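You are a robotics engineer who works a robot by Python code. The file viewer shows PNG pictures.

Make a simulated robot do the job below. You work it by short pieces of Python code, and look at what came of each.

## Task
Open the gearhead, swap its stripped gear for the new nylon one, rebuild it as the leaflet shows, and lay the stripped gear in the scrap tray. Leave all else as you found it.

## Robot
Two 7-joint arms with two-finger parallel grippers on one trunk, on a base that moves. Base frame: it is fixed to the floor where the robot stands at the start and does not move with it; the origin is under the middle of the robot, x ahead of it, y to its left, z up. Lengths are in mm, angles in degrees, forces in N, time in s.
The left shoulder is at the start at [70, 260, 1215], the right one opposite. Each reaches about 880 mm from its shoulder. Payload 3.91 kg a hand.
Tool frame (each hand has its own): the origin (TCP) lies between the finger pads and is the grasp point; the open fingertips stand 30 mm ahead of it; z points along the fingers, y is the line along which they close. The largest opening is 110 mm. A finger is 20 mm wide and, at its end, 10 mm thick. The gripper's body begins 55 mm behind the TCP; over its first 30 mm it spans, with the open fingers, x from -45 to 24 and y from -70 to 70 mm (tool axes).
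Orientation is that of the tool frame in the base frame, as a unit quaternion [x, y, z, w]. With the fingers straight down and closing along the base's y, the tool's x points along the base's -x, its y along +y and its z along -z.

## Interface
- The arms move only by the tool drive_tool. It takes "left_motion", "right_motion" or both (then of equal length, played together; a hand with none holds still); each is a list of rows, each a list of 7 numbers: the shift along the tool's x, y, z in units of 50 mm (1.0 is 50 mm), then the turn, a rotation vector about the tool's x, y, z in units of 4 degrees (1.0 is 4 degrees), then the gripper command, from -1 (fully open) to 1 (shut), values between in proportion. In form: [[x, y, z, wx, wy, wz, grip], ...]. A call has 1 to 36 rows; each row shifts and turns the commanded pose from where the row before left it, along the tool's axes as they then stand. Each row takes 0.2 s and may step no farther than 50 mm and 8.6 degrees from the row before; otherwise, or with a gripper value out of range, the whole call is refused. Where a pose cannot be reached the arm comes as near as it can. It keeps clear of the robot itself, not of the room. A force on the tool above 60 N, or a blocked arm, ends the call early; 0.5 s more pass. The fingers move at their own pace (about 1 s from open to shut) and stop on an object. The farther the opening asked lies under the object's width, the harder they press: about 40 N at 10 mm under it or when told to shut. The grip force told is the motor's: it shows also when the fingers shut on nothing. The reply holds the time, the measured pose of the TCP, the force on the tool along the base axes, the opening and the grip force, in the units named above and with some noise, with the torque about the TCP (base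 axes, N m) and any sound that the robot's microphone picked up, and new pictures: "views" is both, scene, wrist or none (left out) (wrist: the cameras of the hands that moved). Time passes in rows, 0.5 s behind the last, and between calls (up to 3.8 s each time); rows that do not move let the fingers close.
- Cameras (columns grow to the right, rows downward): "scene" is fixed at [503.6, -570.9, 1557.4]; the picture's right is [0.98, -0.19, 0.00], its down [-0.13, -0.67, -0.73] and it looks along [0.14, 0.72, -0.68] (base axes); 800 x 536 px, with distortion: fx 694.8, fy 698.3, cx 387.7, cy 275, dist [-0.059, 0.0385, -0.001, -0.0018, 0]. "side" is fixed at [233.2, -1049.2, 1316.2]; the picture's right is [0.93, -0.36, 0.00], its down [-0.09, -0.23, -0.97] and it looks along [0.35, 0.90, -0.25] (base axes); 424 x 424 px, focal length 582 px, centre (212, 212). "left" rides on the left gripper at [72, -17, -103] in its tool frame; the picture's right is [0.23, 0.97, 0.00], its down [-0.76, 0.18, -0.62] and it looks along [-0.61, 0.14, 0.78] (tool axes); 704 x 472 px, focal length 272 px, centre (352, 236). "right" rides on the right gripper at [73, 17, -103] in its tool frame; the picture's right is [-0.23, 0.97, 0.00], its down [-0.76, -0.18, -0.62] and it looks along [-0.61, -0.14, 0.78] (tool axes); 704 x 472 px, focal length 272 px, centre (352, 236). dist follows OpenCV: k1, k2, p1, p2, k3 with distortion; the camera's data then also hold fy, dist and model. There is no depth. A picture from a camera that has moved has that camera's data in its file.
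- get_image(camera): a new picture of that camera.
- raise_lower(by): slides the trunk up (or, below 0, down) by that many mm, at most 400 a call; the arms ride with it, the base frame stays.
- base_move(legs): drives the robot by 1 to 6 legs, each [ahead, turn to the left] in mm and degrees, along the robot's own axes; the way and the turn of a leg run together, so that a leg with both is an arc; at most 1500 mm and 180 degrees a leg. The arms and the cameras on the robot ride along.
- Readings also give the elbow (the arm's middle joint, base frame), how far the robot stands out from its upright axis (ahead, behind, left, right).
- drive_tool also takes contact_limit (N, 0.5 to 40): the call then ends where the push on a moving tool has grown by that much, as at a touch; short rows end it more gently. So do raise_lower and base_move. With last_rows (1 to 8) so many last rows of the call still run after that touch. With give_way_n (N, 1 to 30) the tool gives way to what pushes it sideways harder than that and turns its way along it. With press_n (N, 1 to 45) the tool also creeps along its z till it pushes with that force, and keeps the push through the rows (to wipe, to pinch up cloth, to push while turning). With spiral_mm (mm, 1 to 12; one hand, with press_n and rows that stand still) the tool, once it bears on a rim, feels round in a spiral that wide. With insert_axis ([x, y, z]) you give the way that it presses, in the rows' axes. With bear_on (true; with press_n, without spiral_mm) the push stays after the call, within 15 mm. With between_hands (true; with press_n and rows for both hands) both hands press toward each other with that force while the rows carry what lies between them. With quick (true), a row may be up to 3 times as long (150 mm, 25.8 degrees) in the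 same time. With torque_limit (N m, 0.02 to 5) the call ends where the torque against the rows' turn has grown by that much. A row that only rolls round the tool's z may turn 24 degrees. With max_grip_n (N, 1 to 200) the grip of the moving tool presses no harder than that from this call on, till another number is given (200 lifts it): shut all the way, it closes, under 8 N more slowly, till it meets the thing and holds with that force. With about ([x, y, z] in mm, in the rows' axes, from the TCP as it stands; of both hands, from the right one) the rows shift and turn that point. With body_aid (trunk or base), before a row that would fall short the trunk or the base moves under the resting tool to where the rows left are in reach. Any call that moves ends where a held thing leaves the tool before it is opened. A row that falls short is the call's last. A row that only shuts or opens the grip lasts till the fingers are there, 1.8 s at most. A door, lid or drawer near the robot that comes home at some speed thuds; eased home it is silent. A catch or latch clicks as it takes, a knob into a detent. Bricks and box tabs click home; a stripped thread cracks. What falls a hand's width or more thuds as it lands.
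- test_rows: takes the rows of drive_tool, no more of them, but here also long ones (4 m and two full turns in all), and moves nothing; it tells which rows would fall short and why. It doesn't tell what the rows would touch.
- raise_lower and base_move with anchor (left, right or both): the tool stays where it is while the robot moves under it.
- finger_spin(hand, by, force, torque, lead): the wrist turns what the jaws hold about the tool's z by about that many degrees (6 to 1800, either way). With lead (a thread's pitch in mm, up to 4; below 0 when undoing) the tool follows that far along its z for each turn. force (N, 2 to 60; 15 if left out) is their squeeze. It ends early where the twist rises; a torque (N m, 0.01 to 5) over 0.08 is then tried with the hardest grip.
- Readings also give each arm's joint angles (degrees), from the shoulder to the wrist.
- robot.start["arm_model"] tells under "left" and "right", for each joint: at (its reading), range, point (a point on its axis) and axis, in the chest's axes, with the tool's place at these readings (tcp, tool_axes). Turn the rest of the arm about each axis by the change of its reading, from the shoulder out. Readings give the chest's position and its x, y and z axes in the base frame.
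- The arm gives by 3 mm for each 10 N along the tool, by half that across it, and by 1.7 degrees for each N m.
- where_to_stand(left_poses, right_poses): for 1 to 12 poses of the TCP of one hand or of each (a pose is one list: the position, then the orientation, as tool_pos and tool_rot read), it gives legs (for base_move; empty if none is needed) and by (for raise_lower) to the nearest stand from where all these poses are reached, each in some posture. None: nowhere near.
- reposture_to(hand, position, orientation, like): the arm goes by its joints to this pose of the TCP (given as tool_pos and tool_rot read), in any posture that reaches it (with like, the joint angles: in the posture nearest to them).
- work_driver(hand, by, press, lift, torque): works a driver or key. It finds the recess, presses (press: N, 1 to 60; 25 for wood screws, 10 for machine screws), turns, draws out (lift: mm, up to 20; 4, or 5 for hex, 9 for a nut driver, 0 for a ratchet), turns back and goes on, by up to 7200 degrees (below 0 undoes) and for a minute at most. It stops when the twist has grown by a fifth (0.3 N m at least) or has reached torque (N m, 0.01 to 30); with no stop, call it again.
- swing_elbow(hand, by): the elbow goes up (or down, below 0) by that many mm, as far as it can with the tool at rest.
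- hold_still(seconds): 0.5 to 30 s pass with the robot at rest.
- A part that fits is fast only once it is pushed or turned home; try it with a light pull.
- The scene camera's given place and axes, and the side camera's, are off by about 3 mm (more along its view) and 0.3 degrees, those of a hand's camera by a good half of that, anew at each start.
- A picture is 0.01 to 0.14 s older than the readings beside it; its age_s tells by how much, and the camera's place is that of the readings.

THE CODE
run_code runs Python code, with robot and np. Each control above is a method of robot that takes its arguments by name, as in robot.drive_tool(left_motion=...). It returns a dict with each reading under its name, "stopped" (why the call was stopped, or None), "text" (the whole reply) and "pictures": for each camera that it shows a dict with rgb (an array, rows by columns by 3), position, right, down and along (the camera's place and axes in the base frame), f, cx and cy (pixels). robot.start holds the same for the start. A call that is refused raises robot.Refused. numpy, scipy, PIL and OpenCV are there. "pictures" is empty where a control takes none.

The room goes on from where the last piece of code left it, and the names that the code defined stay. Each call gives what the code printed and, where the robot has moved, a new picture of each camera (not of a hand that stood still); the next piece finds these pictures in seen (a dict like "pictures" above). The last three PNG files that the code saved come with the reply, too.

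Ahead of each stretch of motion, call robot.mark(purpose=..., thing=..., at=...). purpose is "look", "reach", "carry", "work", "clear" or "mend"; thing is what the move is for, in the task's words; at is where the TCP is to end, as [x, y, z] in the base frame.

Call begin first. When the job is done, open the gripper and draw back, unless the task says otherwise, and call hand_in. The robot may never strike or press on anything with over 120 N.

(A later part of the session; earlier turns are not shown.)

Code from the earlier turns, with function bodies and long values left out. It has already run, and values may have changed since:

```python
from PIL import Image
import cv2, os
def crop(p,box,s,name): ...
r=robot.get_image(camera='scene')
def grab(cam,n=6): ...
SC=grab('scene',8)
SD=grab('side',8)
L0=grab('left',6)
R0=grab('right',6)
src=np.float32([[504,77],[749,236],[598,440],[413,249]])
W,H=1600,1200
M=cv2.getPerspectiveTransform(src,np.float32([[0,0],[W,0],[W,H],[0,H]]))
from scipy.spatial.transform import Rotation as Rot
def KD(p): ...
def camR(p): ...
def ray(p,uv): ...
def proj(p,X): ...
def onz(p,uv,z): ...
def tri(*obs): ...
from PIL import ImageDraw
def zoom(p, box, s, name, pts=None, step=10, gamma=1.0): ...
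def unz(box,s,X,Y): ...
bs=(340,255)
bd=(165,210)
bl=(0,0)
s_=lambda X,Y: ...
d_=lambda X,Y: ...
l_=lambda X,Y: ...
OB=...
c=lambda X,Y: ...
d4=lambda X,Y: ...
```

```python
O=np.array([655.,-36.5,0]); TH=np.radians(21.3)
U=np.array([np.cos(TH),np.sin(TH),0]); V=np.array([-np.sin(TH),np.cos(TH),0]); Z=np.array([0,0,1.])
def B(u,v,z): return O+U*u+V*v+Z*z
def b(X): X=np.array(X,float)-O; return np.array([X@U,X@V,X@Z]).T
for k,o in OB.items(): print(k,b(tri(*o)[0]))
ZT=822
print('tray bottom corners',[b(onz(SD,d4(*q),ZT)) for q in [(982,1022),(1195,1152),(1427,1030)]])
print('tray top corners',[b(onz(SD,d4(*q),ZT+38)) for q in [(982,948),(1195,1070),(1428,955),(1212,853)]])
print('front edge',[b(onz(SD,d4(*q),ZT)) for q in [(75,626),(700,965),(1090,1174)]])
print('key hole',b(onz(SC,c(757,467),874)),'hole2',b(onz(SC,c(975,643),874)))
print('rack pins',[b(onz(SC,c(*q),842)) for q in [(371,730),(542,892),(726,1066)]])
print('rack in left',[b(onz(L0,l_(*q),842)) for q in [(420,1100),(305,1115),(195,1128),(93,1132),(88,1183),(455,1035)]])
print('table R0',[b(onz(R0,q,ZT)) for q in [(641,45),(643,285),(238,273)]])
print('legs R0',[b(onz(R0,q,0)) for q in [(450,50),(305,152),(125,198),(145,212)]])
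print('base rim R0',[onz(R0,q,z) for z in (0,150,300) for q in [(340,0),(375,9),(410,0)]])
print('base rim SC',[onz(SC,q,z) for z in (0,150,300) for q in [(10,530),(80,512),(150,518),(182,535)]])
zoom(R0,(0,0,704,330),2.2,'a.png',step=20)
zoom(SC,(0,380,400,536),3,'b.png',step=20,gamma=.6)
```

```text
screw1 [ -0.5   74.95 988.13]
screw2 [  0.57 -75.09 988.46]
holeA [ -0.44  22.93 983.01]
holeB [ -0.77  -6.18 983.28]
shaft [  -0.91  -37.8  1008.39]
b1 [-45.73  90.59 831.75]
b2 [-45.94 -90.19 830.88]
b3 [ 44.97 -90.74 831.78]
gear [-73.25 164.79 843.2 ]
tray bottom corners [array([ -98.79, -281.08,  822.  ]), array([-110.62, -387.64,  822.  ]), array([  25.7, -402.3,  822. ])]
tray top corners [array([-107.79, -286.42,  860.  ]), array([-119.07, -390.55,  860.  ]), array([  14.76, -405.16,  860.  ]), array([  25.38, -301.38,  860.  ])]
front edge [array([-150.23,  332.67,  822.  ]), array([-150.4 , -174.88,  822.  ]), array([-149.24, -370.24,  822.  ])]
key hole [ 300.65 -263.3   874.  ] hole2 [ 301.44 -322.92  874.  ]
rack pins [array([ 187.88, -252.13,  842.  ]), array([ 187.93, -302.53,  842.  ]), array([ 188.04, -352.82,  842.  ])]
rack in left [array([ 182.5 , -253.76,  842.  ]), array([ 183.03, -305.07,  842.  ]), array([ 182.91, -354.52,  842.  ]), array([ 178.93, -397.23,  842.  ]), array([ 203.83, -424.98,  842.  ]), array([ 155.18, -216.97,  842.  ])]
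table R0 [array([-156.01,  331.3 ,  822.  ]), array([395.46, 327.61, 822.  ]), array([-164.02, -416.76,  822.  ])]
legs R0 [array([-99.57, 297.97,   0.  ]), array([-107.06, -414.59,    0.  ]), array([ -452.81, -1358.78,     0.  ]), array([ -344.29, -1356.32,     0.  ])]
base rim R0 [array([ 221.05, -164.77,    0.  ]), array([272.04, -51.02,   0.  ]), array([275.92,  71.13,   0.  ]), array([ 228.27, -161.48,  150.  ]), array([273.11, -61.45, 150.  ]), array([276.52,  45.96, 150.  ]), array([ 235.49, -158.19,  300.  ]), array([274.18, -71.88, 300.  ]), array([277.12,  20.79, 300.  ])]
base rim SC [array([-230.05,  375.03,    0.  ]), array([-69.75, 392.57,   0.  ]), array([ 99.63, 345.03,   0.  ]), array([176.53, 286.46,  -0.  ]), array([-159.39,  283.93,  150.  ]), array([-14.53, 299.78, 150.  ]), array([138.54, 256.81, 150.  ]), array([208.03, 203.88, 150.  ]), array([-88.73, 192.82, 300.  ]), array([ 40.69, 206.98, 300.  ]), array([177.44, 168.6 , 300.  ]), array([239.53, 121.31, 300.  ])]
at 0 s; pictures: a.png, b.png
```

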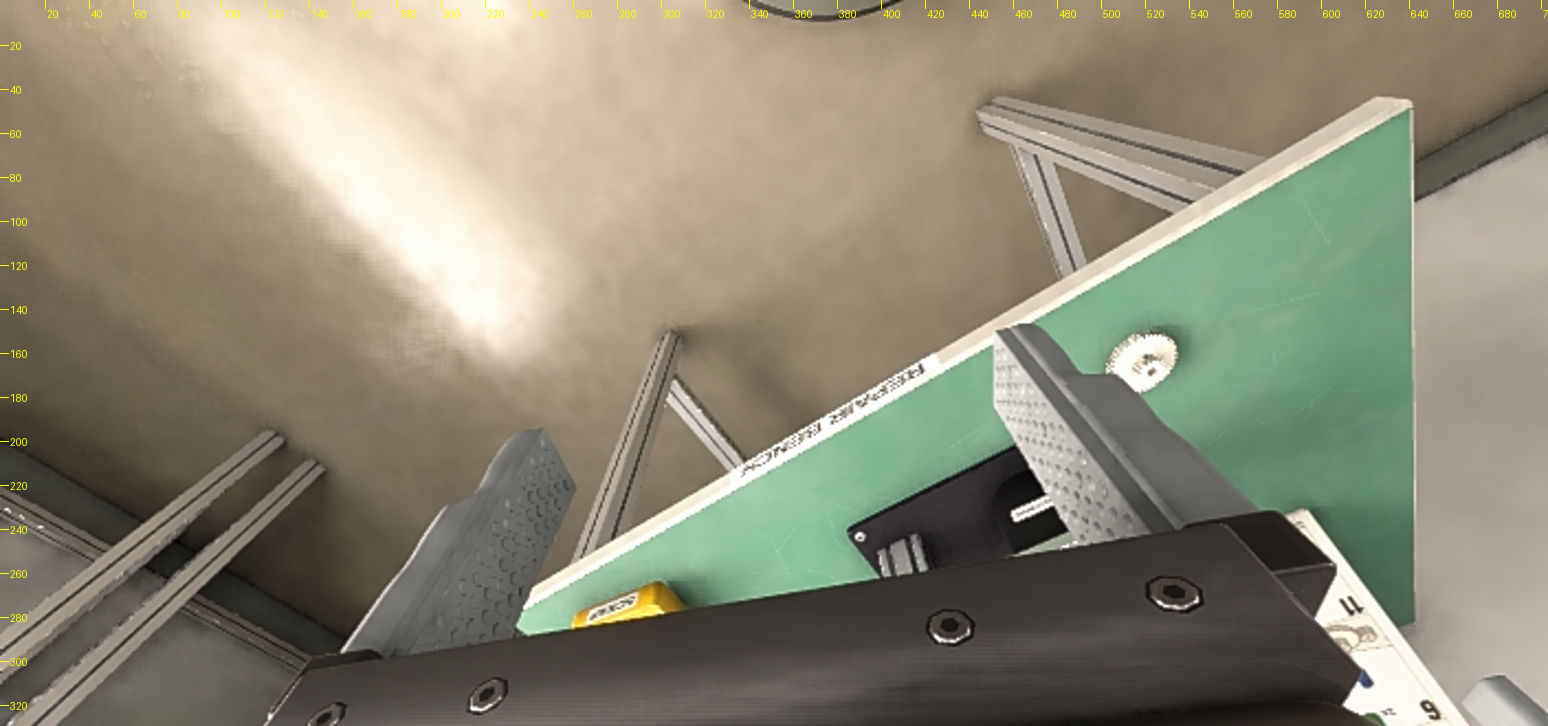

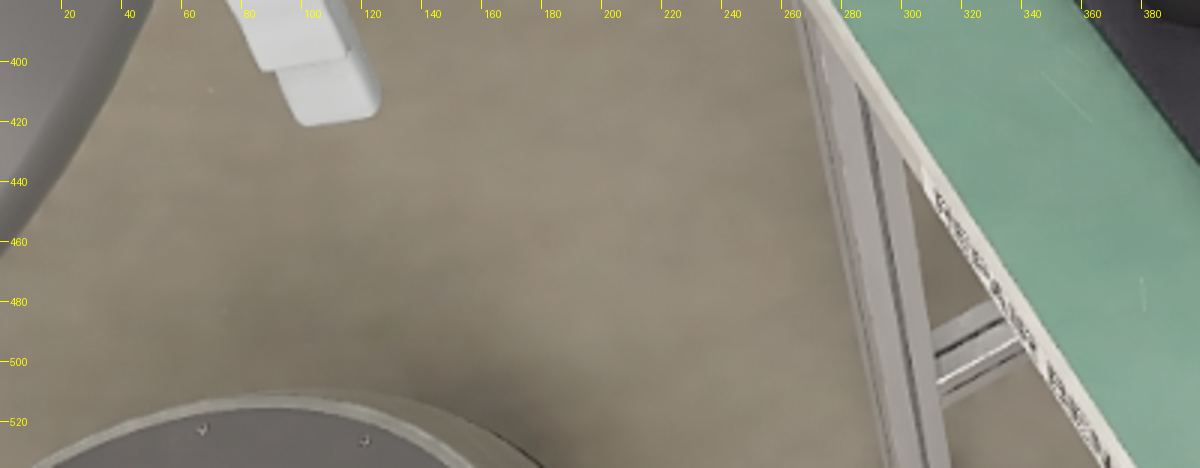

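```python
from scipy.optimize import least_squares
AM=robot.start['arm_model']
def fk(hand,q):
    m=AM[hand]; R=np.eye(3); t=np.zeros(3); pts=[]
    for i in range(7):
        a=np.array(m['axis'][i]); p=np.array(m['point'][i]); pts.append(R@p+t)
        Ri=Rot.from_rotvec(a/np.linalg.norm(a)*np.radians(q[i]-m['at'][i])).as_matrix()
        t=t+R@(p-Ri@p); R=R@Ri
    return R@np.array(m['tcp'])+t, R@np.array(m['tool_axes']).T, pts
def Rdown(yaw):
    # tool z down; yaw = direction of tool x, in degrees from bench +v (left), CCW from above
    a=TH+np.pi/2+np.radians(yaw); x=np.array([np.cos(a),np.sin(a),0]); z=-Z; return np.array([x,np.cross(z,x),z]).T
def ik(hand,P,Rt,stand,q0=None):
    cu,cv,hd,cz=stand; C=B(cu,cv,cz); Rc=Rot.from_euler('z',np.degrees(TH)+hd,degrees=True).as_matrix()
    Pl=Rc.T@(P-C); Rl=Rc.T@Rt; rg=np.array(AM[hand]['range']); mid=rg.mean(1); half=(rg[:,1]-rg[:,0])/2
    def f(q):
        p,R,_=fk(hand,q); return np.r_[(p-Pl),200*Rot.from_matrix(R@Rl.T).as_rotvec(),3*((q-mid)/half)**5]
    q0=np.clip(np.array(AM[hand]['at'] if q0 is None else q0,float),rg[:,0]+1,rg[:,1]-1)
    s=least_squares(f,q0,bounds=(rg[:,0],rg[:,1])); q=s.x
    el=Rc@fk(hand,q)[2][3]+C
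    return q,np.linalg.norm(s.fun[:6]),np.minimum(q-rg[:,0],rg[:,1]-q).min(),b(el)
T={'gh':(0,0,1000),'ghhi':(0,75,1190),'s2':(0,-75,1000),'new':(-73,165,853),'pin':(186,-252,875),'hole':(186,-400,900),'key':(300,-263,980),'keyhi':(300,-263,1080),'h2':(300,-385,950),'scrap':(-45,-345,870),'front':(-70,-190,853)}
for stand in [(-450,0,25,1215),(-450,0,25,1330),(-450,-40,30,1300)]:
    print(stand)
    for k,t in T.items():
        q,e,m,el=ik('right',B(*t),Rdown(0),stand,[110,26,-84,100,-60,34,-60]); print('  ',k,np.round(q),'err %.1f margin %.0f'%(e,m),np.round(el))
poses=[list(B(*t))+list(Rot.from_matrix(Rdown(0)).as_quat()) for t in T.values()]
print(robot.where_to_stand(right_poses=poses)['text'])
```

```text
(-450, 0, 25, 1215)
   gh [ 117.   27. -117.  131.  -64.    9.  -54.] err 0.0 margin 13 [  73. -204. 1363.]
   ghhi [ 141.   17. -114.  112.  -64.   42.  -60.] err 0.0 margin 20 [ -21. -177. 1494.]
   s2 [ 120.   38. -121.  140.  -65.    7.  -58.] err 0.1 margin 4 [  66. -282. 1360.]
   new [  94.   -3. -116.  105.  -64.   -3.  -49.] err 0.0 margin 20 [  46.   -7. 1225.]
   pin [  98.   62. -118.   96.  -68.    2. -123.] err 0.0 margin 16 [  40. -415. 1227.]
   hole [ 106.   77. -122.   86.  -74.    5. -146.] err 0.1 margin 10 [ -23. -488. 1229.]
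   key [ 111.   47. -132.   63.  -73.   24. -141.] err 0.1 margin 11 [  72. -334. 1292.]
   keyhi [ 124.   42. -143.   60.  -78.   35. -144.] err 0.1 margin 4 [  58. -315. 1357.]
   h2 [ 106.   55. -135.   50.  -71.   27. -159.] err 0.1 margin 12 [  60. -375. 1261.]
   scrap [ -20.  108.  -27.  138.  -42.  -20. -117.] err 0.1 margin 6 [ -66. -509. 1305.]
   front [ 102.   48. -147.  144.  -50.  -29.  -75.] err 12.3 margin 0 [  77. -339. 1246.]
(-450, 0, 25, 1330)
   gh [  99.   26. -119.  125.  -65.   -7.  -59.] err 0.0 margin 19 [ 100. -184. 1370.]
   ghhi [ 126.   17. -114.  119.  -62.   24.  -54.] err 0.0 margin 22 [  36. -152. 1539.]
   s2 [  99.   38. -121.  133.  -66.  -12.  -64.] err 0.0 margin 11 [  97. -264. 1364.]
   new [  75.   -2. -116.   90.  -65.  -15.  -63.] err 0.0 margin 19 [  34.  -17. 1221.]
   pin [  74.   59. -106.   83.  -60.   -5. -130.] err 0.0 margin 24 [  45. -395. 1262.]
   hole [  77.   72. -110.   77.  -58.    3. -149.] err 0.0 margin 23 [  -4. -467. 1288.]
   key [  93.   48. -122.   57.  -65.   17. -142.] err 0.0 margin 19 [  83. -327. 1327.]
   keyhi [ 108.   48. -130.   63.  -72.   23. -141.] err 0.1 margin 12 [  74. -335. 1396.]
   h2 [  88.   52. -128.   43.  -59.   27. -156.] err 0.1 margin 16 [  70. -357. 1300.]
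   scrap [  25.   85.  -74.  123.  -48.  -28. -129.] err 0.0 margin 21 [ -88. -532. 1279.]
   front [  60.   57. -109.  129.  -63.  -40.  -90.] err 0.0 margin 15 [  27. -395. 1204.]
(-450, -40, 30, 1300)
   gh [ 104.   26. -119.  127.  -64.   -3.  -53.] err 0.0 margin 17 [ 110. -179. 1370.]
   ghhi [ 130.   17. -115.  117.  -62.   29.  -52.] err 0.0 margin 22 [  36. -158. 1528.]
   s2 [ 105.   37. -121.  137.  -66.   -8.  -55.] err 0.1 margin 7 [ 114. -254. 1365.]
   new [  80.   -2. -116.   91.  -65.  -10.  -57.] err 0.0 margin 19 [  41.  -11. 1223.]
   pin [  78.   64. -107.   92.  -62.   -6. -122.] err 0.0 margin 22 [  66. -420. 1252.]
   hole [  78.   80. -105.   87.  -63.   -1. -143.] err 0.0 margin 21 [   4. -503. 1272.]
   key [  99.   54. -122.   67.  -68.   14. -136.] err 0.0 margin 16 [  96. -362. 1320.]
   keyhi [ 116.   53. -133.   70.  -74.   22. -135.] err 0.1 margin 10 [  85. -364. 1389.]
   h2 [  94.   62. -123.   56.  -65.   17. -152.] err 0.1 margin 19 [  75. -410. 1297.]
   scrap [  17.   89.  -66.  132.  -51.  -31. -118.] err 0.0 margin 12 [ -51. -546. 1268.]
   front [  68.   53. -118.  136.  -65.  -41.  -72.] err 0.1 margin 8 [  80. -364. 1195.]
legs: [[0.0, -26.6], [335.4, 0.0], [0.0, 56.6]]
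by: 100.0
at 0 s; pictures: scene, side
```

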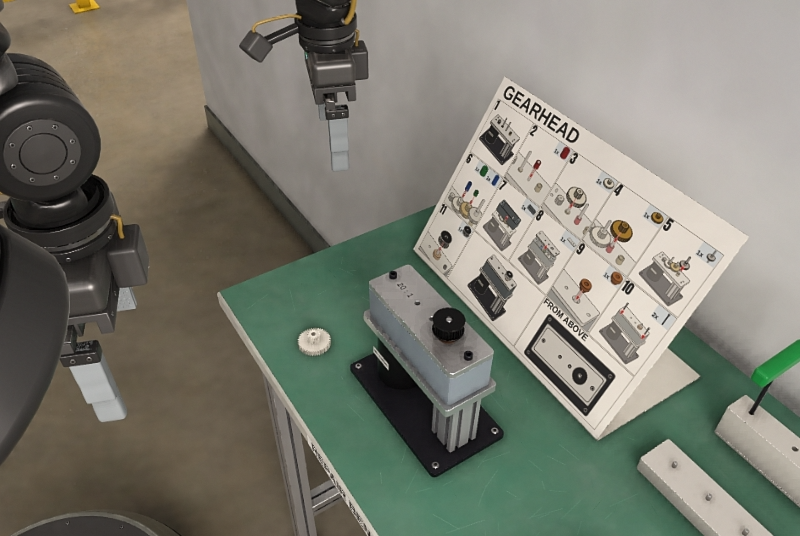

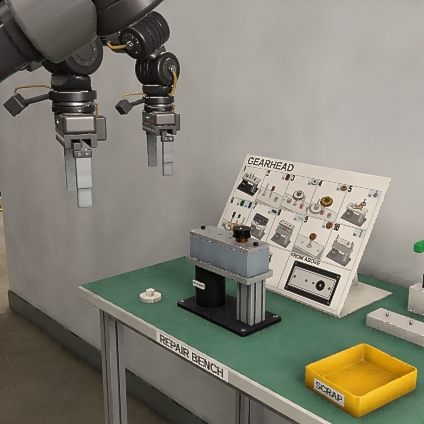

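```python
print('back edge',[b(onz(SC,c(*q),ZT)) for q in [(425,35),(700,250),(1000,490)]])
print('skirting bottom',[b(onz(SC,q,0)) for q in [(207,122),(312,252)]], 'top',[b(onz(SC,q,100)) for q in [(206,105),(330,246)]])
print('skirt L',[b(onz(L0,q,0)) for q in [(434,139),(700,104)]],[b(onz(L0,q,100)) for q in [(434,151),(700,118)]])
def onplane(p,uv,n,d0):
    o,d=ray(p,uv); return o+d*(d0-o@n)/(d@n)
print('cam body',[onplane(SC,q,np.array([0,1.,0]),160)-np.array([582.2,188.8,1108.6]) for q in [(238,45),(251,30),(260,63),(272,45)]])
print('handle pts',[b(onplane(SC,c(*q),V,(O@V)-263+dv)) for q,dv in [((780,238),8),((833,288),-8),((810,335),-8),((757,290),8),((995,97),8),((860,305),0)]])
print('handle side',[b(onplane(SD,d4(*q),V,(O@V)-263+dv)) for q,dv in [((1416,452),8),((1416,485),8),((1456,440),8)]])
rng=np.random.default_rng(0)
for stand in [(-450,0,25,1330),(-400,0,10,1330),(-420,0,20,1400)]:
  print(stand)
  for yaw in (90,-90):
    out=[]
    for i in range(14):
        rg=np.array(AM['right']['range']); q0=rg[:,0]+rng.random(7)*(rg[:,1]-rg[:,0])
        q,e,m,el=ik('right',B(300,-263,990),Rdown(yaw),stand,q0)
        if e<1 and not any(np.abs(q-o).max()<10 for o in out): out.append(q); print('  ',yaw,np.round(q),'margin %.0f'%m,np.round(el))
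zoom(SC,(225,0,385,180),6,'a.png',gamma=.7)
zoom(SC,(720,320,800,440),9,'b.png',gamma=.7)
```

```text
back edge [array([397.18, -98.83, 822.  ]), array([ 397.69, -194.89,  822.  ]), array([ 396.67, -289.34,  822.  ])]
skirting bottom [array([ 427.73, 2217.43,    0.  ]), array([ 410.77, 1211.19,    0.  ])] top [array([ 426.77, 2179.93,  100.  ]), array([ 425.78, 1099.83,  100.  ])]
skirt L [array([401.33, 548.74,   0.  ]), array([ 412.08, 1624.44,    0.  ])] [array([414.05, 526.09, 100.  ]), array([ 428.39, 1543.26,  100.  ])]
cam body [array([-98.47, -28.8 , 124.12]), array([-82.59, -28.8 , 139.41]), array([-77.63, -28.8 , 101.36]), array([-62.31, -28.8 , 120.75])]
handle pts [array([ 260.13, -255.  ,  977.88]), array([ 254.83, -271.  ,  980.94]), array([ 257.55, -271.  ,  963.03]), array([ 263.68, -255.  ,  957.67]), array([ 341.78, -255.  ,  974.24]), array([ 305.94, -263.  ,  931.99])]
handle side [array([ 255.22, -255.  ,  976.48]), array([ 258.15, -255.  ,  959.  ]), array([ 294.17, -255.  ,  974.47])]
(-450, 0, 25, 1330)
   90 [  92.   13.  117.   57.   67.   17. -138.] margin 17 [  99. -155. 1331.]
   90 [  93.   48. -118.   57.  -69.   15.  126.] margin 15 [  82. -330. 1328.]
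   -90 [ 94.  13. 120.  58.  65.  19.  40.] margin 19 [ 100. -157. 1337.]
   -90 [  39.   24.   13.   69.   21. -115.  160.] margin 0 [   9. -247. 1083.]
   -90 [  93.   48. -119.   57.  -68.   16.  -54.] margin 16 [  82. -330. 1329.]
(-400, 0, 10, 1330)
   90 [  92.   28. -118.   54.  -68.   17.  128.] margin 16 [  82. -335. 1327.]
   90 [  44.    9.    8.   68.    1. -113.   -3.] margin 2 [   4. -254. 1085.]
   -90 [ 93.  -4. 121.  55.  66.  20.  46.] margin 18 [  88. -178. 1333.]
   -90 [  92.   28. -120.   54.  -67.   18.  -51.] margin 17 [  83. -335. 1329.]
   -90 [  47.   13.   -9.   64.   38. -115.  152.] margin 0 [  13. -271. 1098.]
(-420, 0, 20, 1400)
   90 [  36.   15.   19.   67.    1. -106.   -5.] margin 9 [  -5. -240. 1124.]
   90 [  82.   42. -110.   53.  -65.   10.  125.] margin 19 [  93. -335. 1346.]
   -90 [  41.   18.   -1.   57.   57. -107.  132.] margin 8 [  19. -244. 1150.]
   -90 [ 84.   7. 117.  54.  65.  10.  46.] margin 19 [ 106. -161. 1348.]
   -90 [  82.   42. -112.   54.  -64.   11.  -54.] margin 20 [  93. -334. 1349.]
at 0 s; pictures: a.png, b.png
```

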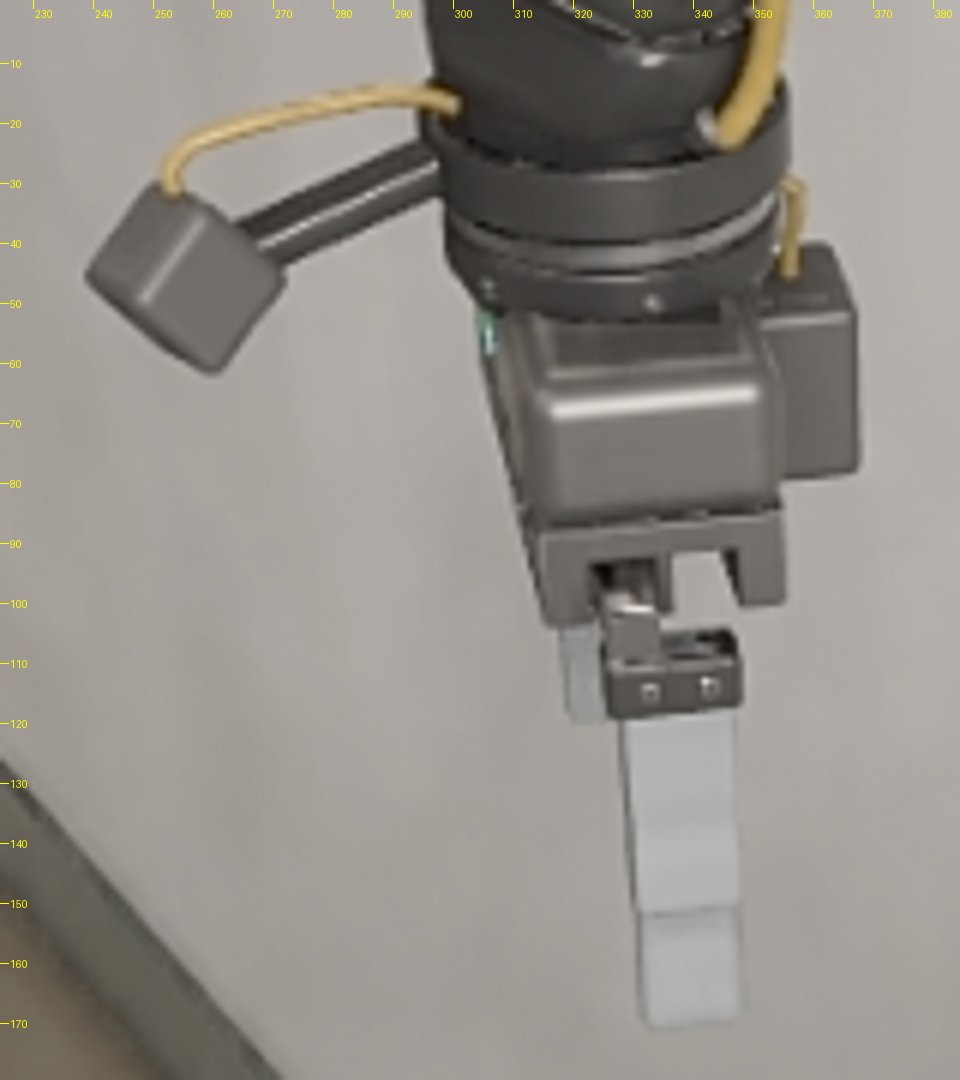

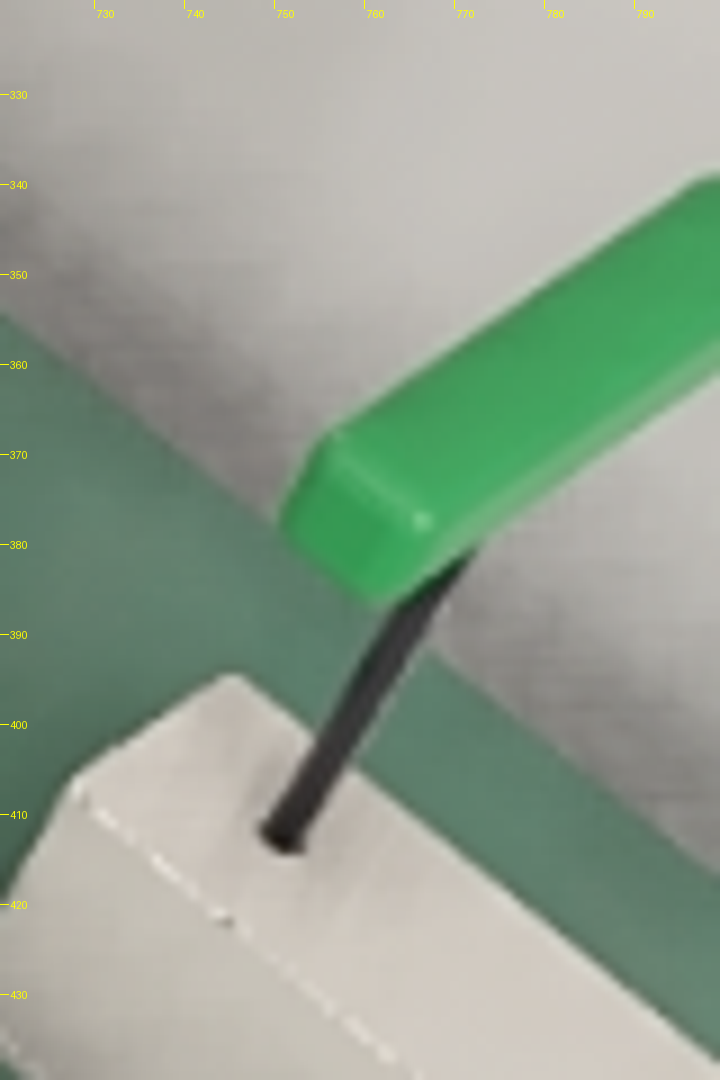

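```python
T={'gh':(0,0,980,0),'ghhi':(0,75,1140,-90),'s2':(0,-75,1010,0),'new':(-73,165,853,0),'cover':(50,215,853,0),'pin':(186,-252,875,0),'hole':(186,-400,900,0),'key':(300,-263,970,-90),'keyhi':(300,-263,1060,-90),'h2':(300,-385,1000,0),'h2l':(300,-385,905,0),'scrap':(-45,-345,865,0),'front':(0,-210,853,0)}
def segdist(a0,a1,b0,b1):
    A=a0+np.linspace(0,1,30)[:,None]*(a1-a0); Bq=b0+np.linspace(0,1,60)[:,None]*(b1-b0)
    return np.linalg.norm(A[:,None]-Bq[None],axis=2).min()
res=[]
for cu in (-440,-400):
 for cv in (0,50):
  for hd in (15,25,35):
   for cz in (1310,1380):
    st=(cu,cv,hd,cz); ms={}
    for k,t in T.items():
        q,e,m,el=ik('right',B(*t[:3]),Rdown(t[3]),st,[90,40,-115,100,-62,0,-90-t[3]]); ms[k]=m-e*5
        if k=='gh':
            sh=np.array([cu+70*np.cos(np.radians(hd))+260*np.sin(np.radians(hd)),cv+70*np.sin(np.radians(hd))-260*np.cos(np.radians(hd)),cz])
            los=segdist(sh,el,b(SC['position']),np.array([0,0,970.])); los2=segdist(sh,el,b(SD['position']),np.array([0,0,970.]))
    k=min(ms,key=ms.get); print(st,k,round(ms[k]),'los',round(los),round(los2))
```

```text
(-440, 0, 15, 1310) cover 0 los 36 218
(-440, 0, 15, 1380) h2l -33 los 64 283
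(-440, 0, 25, 1310) s2 6 los 50 229
(-440, 0, 25, 1380) s2 13 los 83 295
(-440, 0, 35, 1310) s2 -32 los 72 243
(-440, 0, 35, 1380) s2 4 los 108 309
(-440, 50, 15, 1310) h2l -15 los 64 240
(-440, 50, 15, 1380) h2l -72 los 93 299
(-440, 50, 25, 1310) s2 2 los 81 249
(-440, 50, 25, 1380) h2l 8 los 113 310
(-440, 50, 35, 1310) s2 -88 los 105 263
(-440, 50, 35, 1380) s2 2 los 138 322
(-400, 0, 15, 1310) cover 3 los 34 221
(-400, 0, 15, 1380) cover 3 los 65 287
(-400, 0, 25, 1310) s2 -4 los 48 233
(-400, 0, 25, 1380) s2 6 los 84 300
(-400, 0, 35, 1310) s2 -154 los 70 247
(-400, 0, 35, 1380) s2 -9 los 109 314
(-400, 50, 15, 1310) s2 4 los 66 238
(-400, 50, 15, 1380) s2 11 los 98 303
(-400, 50, 25, 1310) s2 -72 los 85 249
(-400, 50, 25, 1380) s2 2 los 120 315
(-400, 50, 35, 1310) s2 -217 los 112 263
(-400, 50, 35, 1380) s2 -65 los 147 328
at 0 s; pictures: none, as the robot has not moved
```

```python
PICS={}
def show(r,keys=('right_tool_pos','right_force','right_moment','right_width','right_grip_force','right_joint angles')):
    P=np.array(r['right_tool_pos']); R=Rot.from_quat(r['right_tool_rot']).as_matrix()
    x=R[:,0]; yaw=np.degrees(np.arctan2(-x@U,x@V)); tilt=np.degrees([R[:,2]@U,R[:,2]@V])
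    F=np.array(r['right_force']); M=np.array(r['right_moment'])
    print('t=%.1f stop=%s'%(r['clock'],r['stopped']),'uvz',b(P),'yaw %.1f'%yaw,'tilt',tilt,'F',np.array([F@U,F@V,F[2]]),'M',np.array([M@U,M@V,M[2]]),'w',r['right_width'],'g',r['right_grip_force'],'q',np.round(r['right_joint angles']))
    known=set(robot.start.keys())
    ex={k:v for k,v in r.items() if k not in known}
    if ex: print('   extra',ex)
tgt=B(-440,30,0); ang=np.degrees(np.arctan2(tgt[1],tgt[0])); dist=np.hypot(tgt[0],tgt[1]); print(ang,dist)
robot.mark(purpose='reach',thing='gearhead',at=[float(x) for x in B(-53,41,1305)])
r=robot.base_move(legs=[[0,float(ang)],[float(dist),0],[0,float(46.3-ang)]])
print(r['text']); st=r
PICS['a']=(grab('right',4),r)
if r['stopped'] is None:
    r=robot.raise_lower(by=165); print(r['text']); st=r
    PICS['b']=(grab('right',4),r)
    zoom(PICS['a'][0],(0,0,704,330),2.2,'a.png',step=20)
    zoom(PICS['b'][0],(0,0,704,330),2.2,'b.png',step=20)
show(st)
```

```text
-35.719356170055214 288.4126883416908
clock: 7.3
left_tool_pos: [508.3, 376.9, 1108.7]
left_tool_rot: [-0.385, 0.923, -0.001, 0.0]
left_force: [-0.7, 0.1, -1.1]
left_moment: [0.03, -0.01, -0.02]
left_width: 109.9
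left_grip_force: 0.0
left_joint angles: [117.6, 18.2, -109.9, 81.1, -83.8, 27.5, 149.8]
left_elbow: [266.0, 361.6, 1375.7]
right_tool_pos: [592.9, -25.5, 1140.0]
right_tool_rot: [-0.385, 0.923, 0.001, -0.001]
right_force: [-0.1, -0.9, 0.9]
right_moment: [0.01, -0.02, -0.01]
right_width: 110.1
right_grip_force: 0.1
right_joint angles: [121.8, 26.1, -83.9, 136.0, -81.8, 34.0, -156.1]
right_elbow: [772.0, -190.5, 1403.9]
trunk travel left (down, up): [-725.0, 215.0]
robot x, y, heading: [233.4, -168.8, 45.2]
stands out: [635.0, 284.0, 428.0, 468.0]
chest position: [233.0, -169.3, 1215.2]
chest axes: [[0.7037, 0.7105, -0.0002], [-0.7105, 0.7037, 0.0006], [0.0006, -0.0003, 1.0]]
clock: 9.9
left_tool_pos: [509.2, 377.9, 1272.9]
left_tool_rot: [-0.385, 0.923, -0.001, 0.0]
left_force: [0.0, -0.1, 0.0]
left_moment: [0.0, -0.01, 0.01]
left_width: 109.9
left_grip_force: 0.0
left_joint angles: [117.7, 18.1, -110.0, 81.2, -83.7, 27.5, 149.9]
left_elbow: [266.6, 363.5, 1538.9]
right_tool_pos: [592.1, -24.0, 1304.2]
right_tool_rot: [-0.384, 0.923, 0.001, -0.001]
right_force: [0.0, -0.2, 0.6]
right_moment: [-0.02, 0.01, -0.01]
right_width: 110.1
right_grip_force: 0.1
right_joint angles: [121.8, 26.1, -83.9, 136.0, -81.8, 34.0, -156.0]
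right_elbow: [776.6, -191.4, 1567.7]
trunk travel left (down, up): [-890.0, 50.0]
robot x, y, heading: [233.4, -168.8, 45.1]
stands out: [635.0, 284.0, 429.0, 467.0]
chest position: [234.4, -167.9, 1378.3]
chest axes: [[0.7042, 0.71, -0.0006], [-0.71, 0.7042, -0.0001], [0.0003, 0.0004, 1.0]]
t=9.9 stop=None uvz [ -54.06   34.49 1304.2 ] yaw 113.9 tilt [-0.12  0.11] F [-0.07 -0.19  0.6 ] M [-0.02  0.02 -0.01] w 110.1 g 0.1 q [ 122.   26.  -84.  136.  -82.   34. -156.]
at 10 s; pictures: scene, right, left, side, a.png, b.png
```

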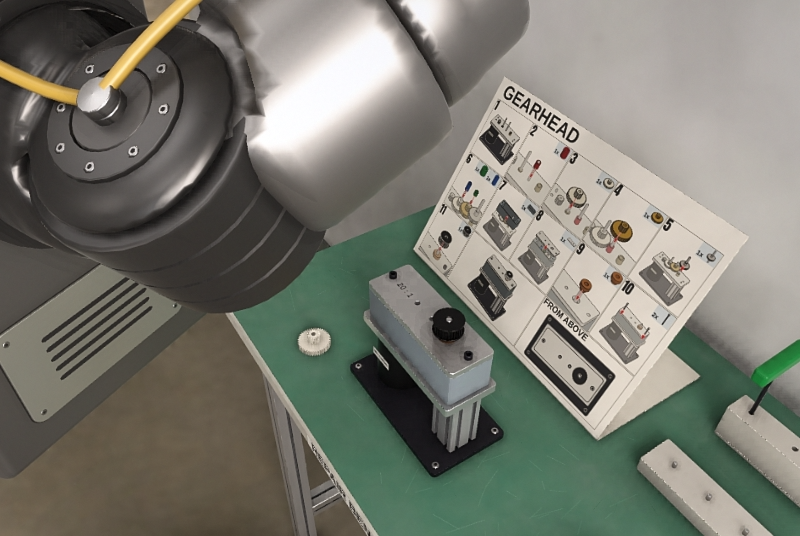

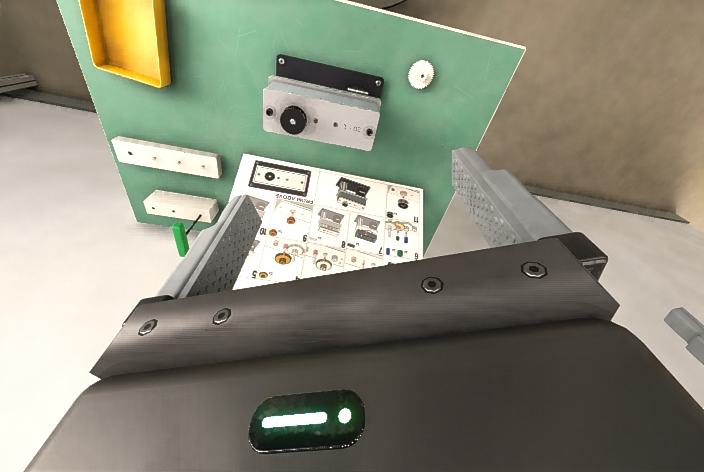

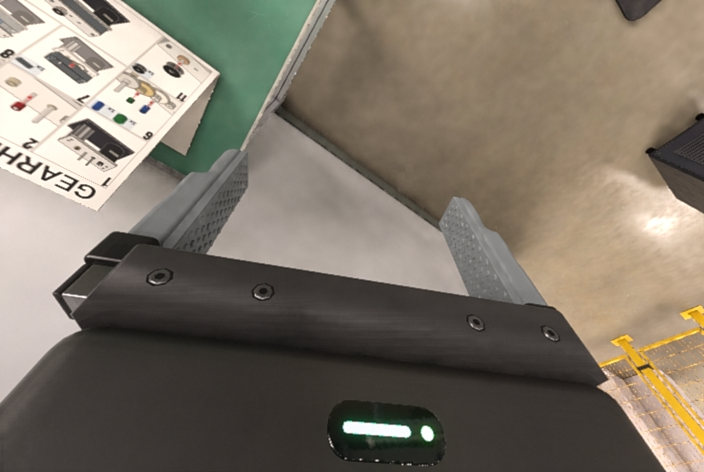

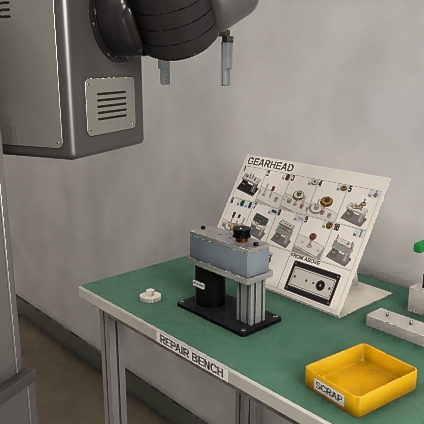

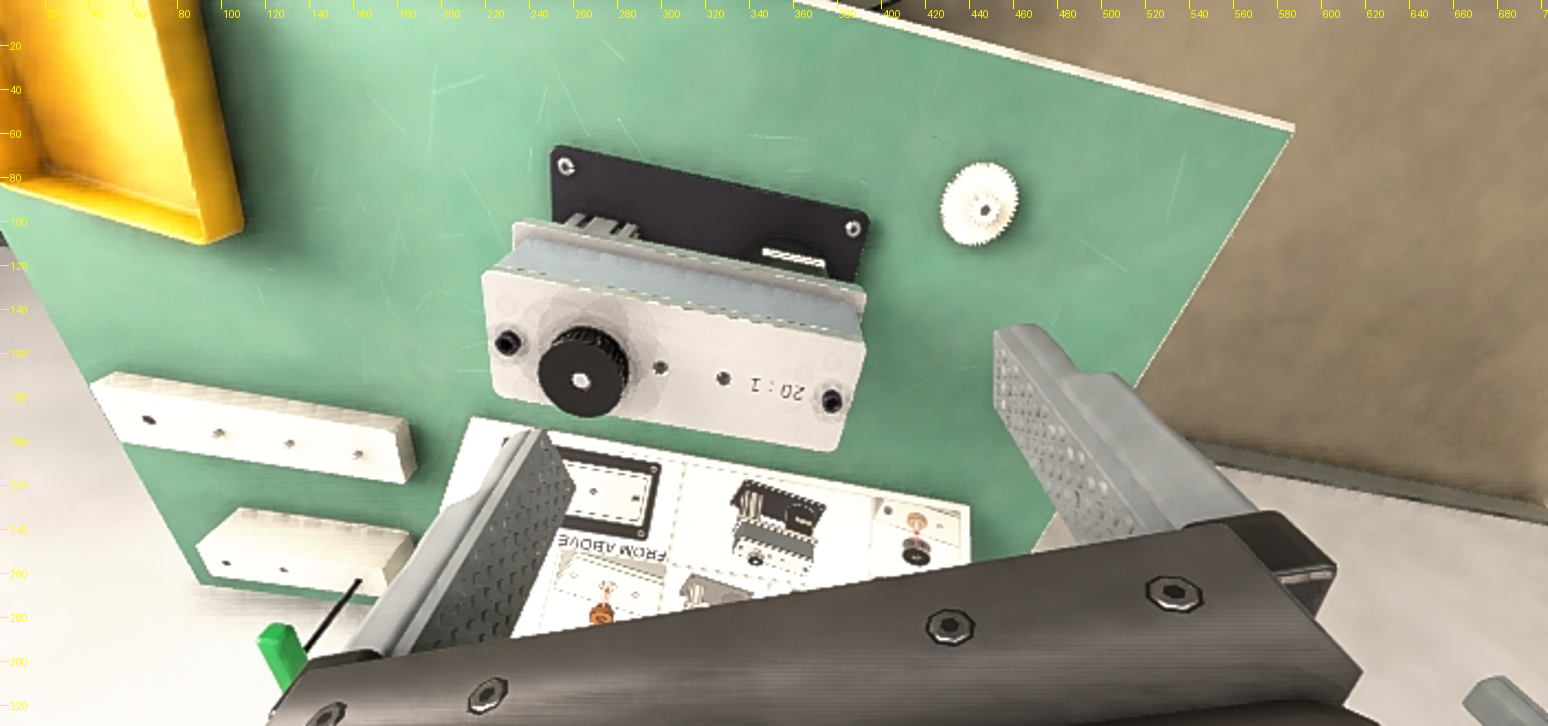

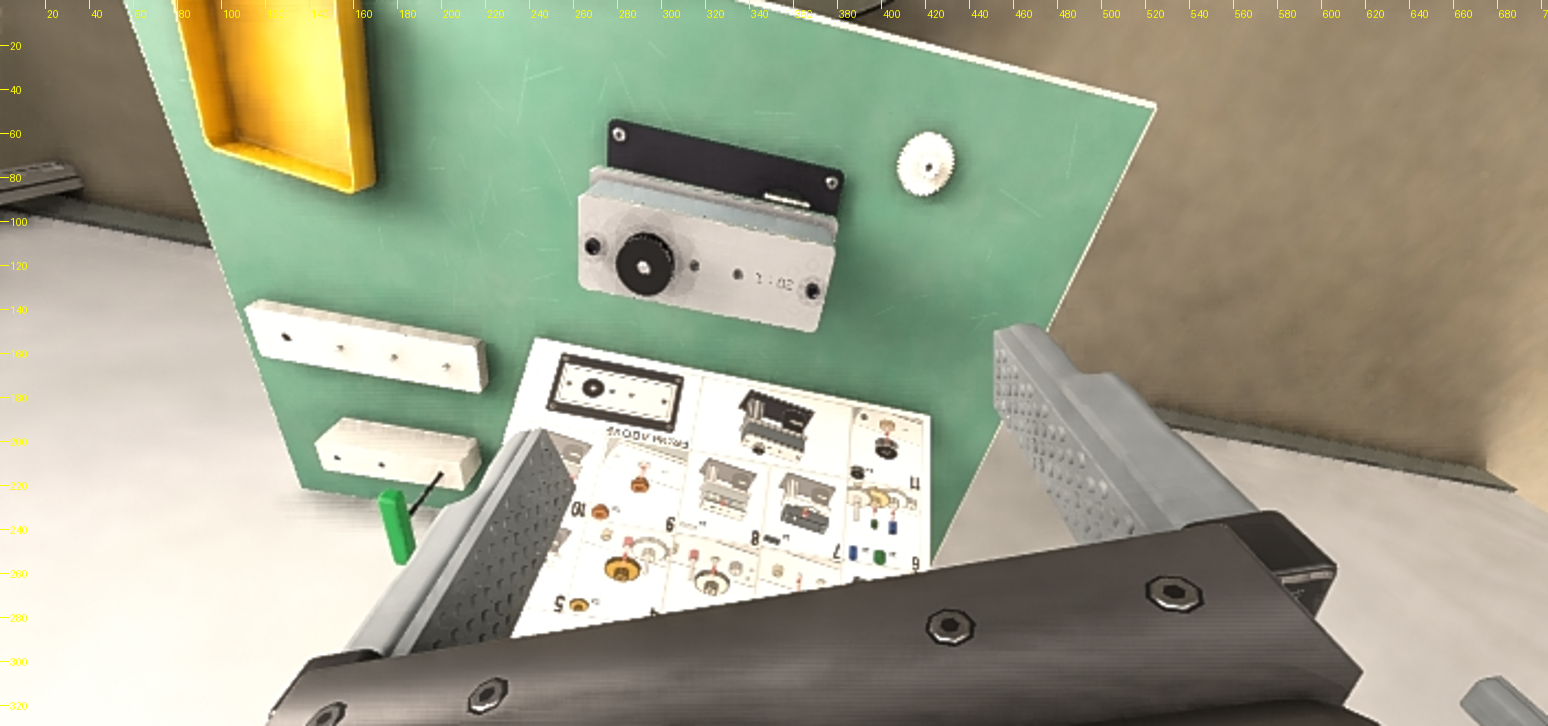

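```python
for i in range(5):
    p=robot.get_image(camera='right')['pictures']['right']; print(p['position'],np.round(p['right'],4).tolist(),np.round(p['along'],4).tolist(),p['age_s'])
def he(p,r):
    R=Rot.from_quat(r['right_tool_rot']).as_matrix(); return R.T@(p['position']-np.array(r['right_tool_pos'])), camR(p)@R
for p,r in [(robot.start['pictures']['right'],robot.start),(R0,robot.start),PICS['a'],PICS['b'],(seen['right'],st)]:
    t,R=he(p,r); print(t,np.round(R,4).tolist())
print(open('now.json').read()[:1500]); print(os.listdir('pics'))
```

```text
[ 526.9  -63.9 1408.1] [-0.5324, 0.8464, 0.0029] [0.5249, 0.3329, -0.7833] 0.024
[ 526.9  -63.9 1408.1] [-0.5324, 0.8464, 0.0029] [0.5249, 0.3329, -0.7833] 0.024
[ 526.9  -63.9 1408.1] [-0.5324, 0.8464, 0.0029] [0.5249, 0.3329, -0.7833] 0.024
[ 526.9  -63.9 1408.1] [-0.5324, 0.8464, 0.0029] [0.5249, 0.3329, -0.7833] 0.024
[ 526.9  -63.9 1408.1] [-0.5324, 0.8464, 0.0029] [0.5249, 0.3329, -0.7833] 0.024
[  74.17   15.65 -103.07] [[-0.2285, 0.9735, 0.0008], [-0.7607, -0.178, -0.6242], [-0.6075, -0.1433, 0.7813]]
[  74.17   15.65 -103.07] [[-0.2285, 0.9735, 0.0008], [-0.7607, -0.178, -0.6242], [-0.6075, -0.1433, 0.7813]]
[  73.35   17.68 -103.78] [[-0.2278, 0.9737, 0.0011], [-0.7602, -0.1772, -0.625], [-0.6084, -0.1432, 0.7806]]
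[  74.37   18.39 -103.77] [[-0.2251, 0.9743, -0.0006], [-0.7621, -0.1765, -0.6229], [-0.607, -0.1397, 0.7823]]
[  74.37   18.39 -103.77] [[-0.2251, 0.9743, -0.0006], [-0.7621, -0.1765, -0.6229], [-0.607, -0.1397, 0.7823]]
{"scene": "pics/043_scene", "right": "pics/043_right", "left": "pics/043_left", "side": "pics/043_side"}
['001_scene.png', '032_left.json', '001_right.png', '012_side.png', '028_right.json', '014_side.png', '043_right.json', '011_side.png', '024_left.png', '043_left.json', '047_right.json', '009_scene.png', '034_right.png', '032_right.png', '000_scene.png', '042_right.png', '030_right.json', '039_right.json', '010_scene.png', '044_right.png', '000_left.json', '006_scene.png', '001_right.json', '000_left.png', '009_scene.json', '002_scene.png', '018_side.png', '032_side.png', '043_scene.json', '007_scene.png', '015_side.png', '039_right.png', '017_side.png', '015_side.json', '021_left.json', '029_right.json', '033_scene.png', '000_scene.json', '047_right.png', '035_right.png', '034_right.json', '043_left.png', '020_left.png', '029_right.png', '040_right.png', '013_side.json', '001_side.png', '001_side.json', '005_scene.png', '041_right.json', '028_right.png', '037_right.png', '016_side.json', '005_scene.json', '003_scene.json', '026_right.json', '035_right.json', '036_right.png', '003_scene.png', '000_right.png', '023_left.json', '043_side.png', '032_left.png', '020_left.json', '023_left.png', '001_left.png', '046_right.png', '006_scene.json', '043_side.json', '044_right.json', '040_right.json', '045_right.json', '016_side.png', '001_left.json', '024_left.json', '022_left.json', '018_side.json', '026_right.png', '032_scene.png', '048_right.png', '007_scene.json', '042_right.json', '032_side.json', '025_right.json', '008_scene.png', '019_left.json', '036_right.json',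 '043_right.png', '037_right.json', '017_side.json', '014_side.json', '012_side.json', '032_right.json', '019_left.png', '004_scene.json', '030_right.png', '032_scene.json', '011_side.json', '033_scene.json', '010_scene.json', '002_scene.json', '000_side.json', '004_scene.png', '027_right.json', '022_left.png', '008_scene.json', '041_right.png', '027_right.png', '048_right.json', '021_left.png', '013_side.png', '001_scene.json', '025_right.png', '046_right.json', '000_right.json', '043_scene.png', '000_side.png', '045_right.png']
at 10 s; pictures: none, as the robot has not moved
```

```python
for k in 'ab': print(PICS[k][0]['position'],PICS[k][0]['along'].tolist(),PICS[k][0]['right'].tolist())
print(open('pics/048_right.json').read())
zoom(PICS['a'][0],(210,55,480,215),5.5,'a.png',step=20,gamma=.8)
zoom(PICS['b'][0],(250,45,445,160),7.5,'b.png',step=20,gamma=.8)
```

```text
[ 529.   -65.3 1243.9] [0.5278, 0.3324, -0.7816] [-0.5316, 0.847, 0.0012]
[ 526.9  -63.9 1408.1] [0.5249, 0.3329, -0.7833] [-0.5324, 0.8464, 0.0029]
{"position": [526.9, -63.9, 1408.1], "right": [-0.5324, 0.8464, 0.0029], "down": [0.664, 0.4155, 0.6216], "along": [0.5249, 0.3329, -0.7833], "f": 271.5, "cx": 352.0, "cy": 236.0, "age_s": 0.024}
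at 10 s; pictures: a.png, b.png
```

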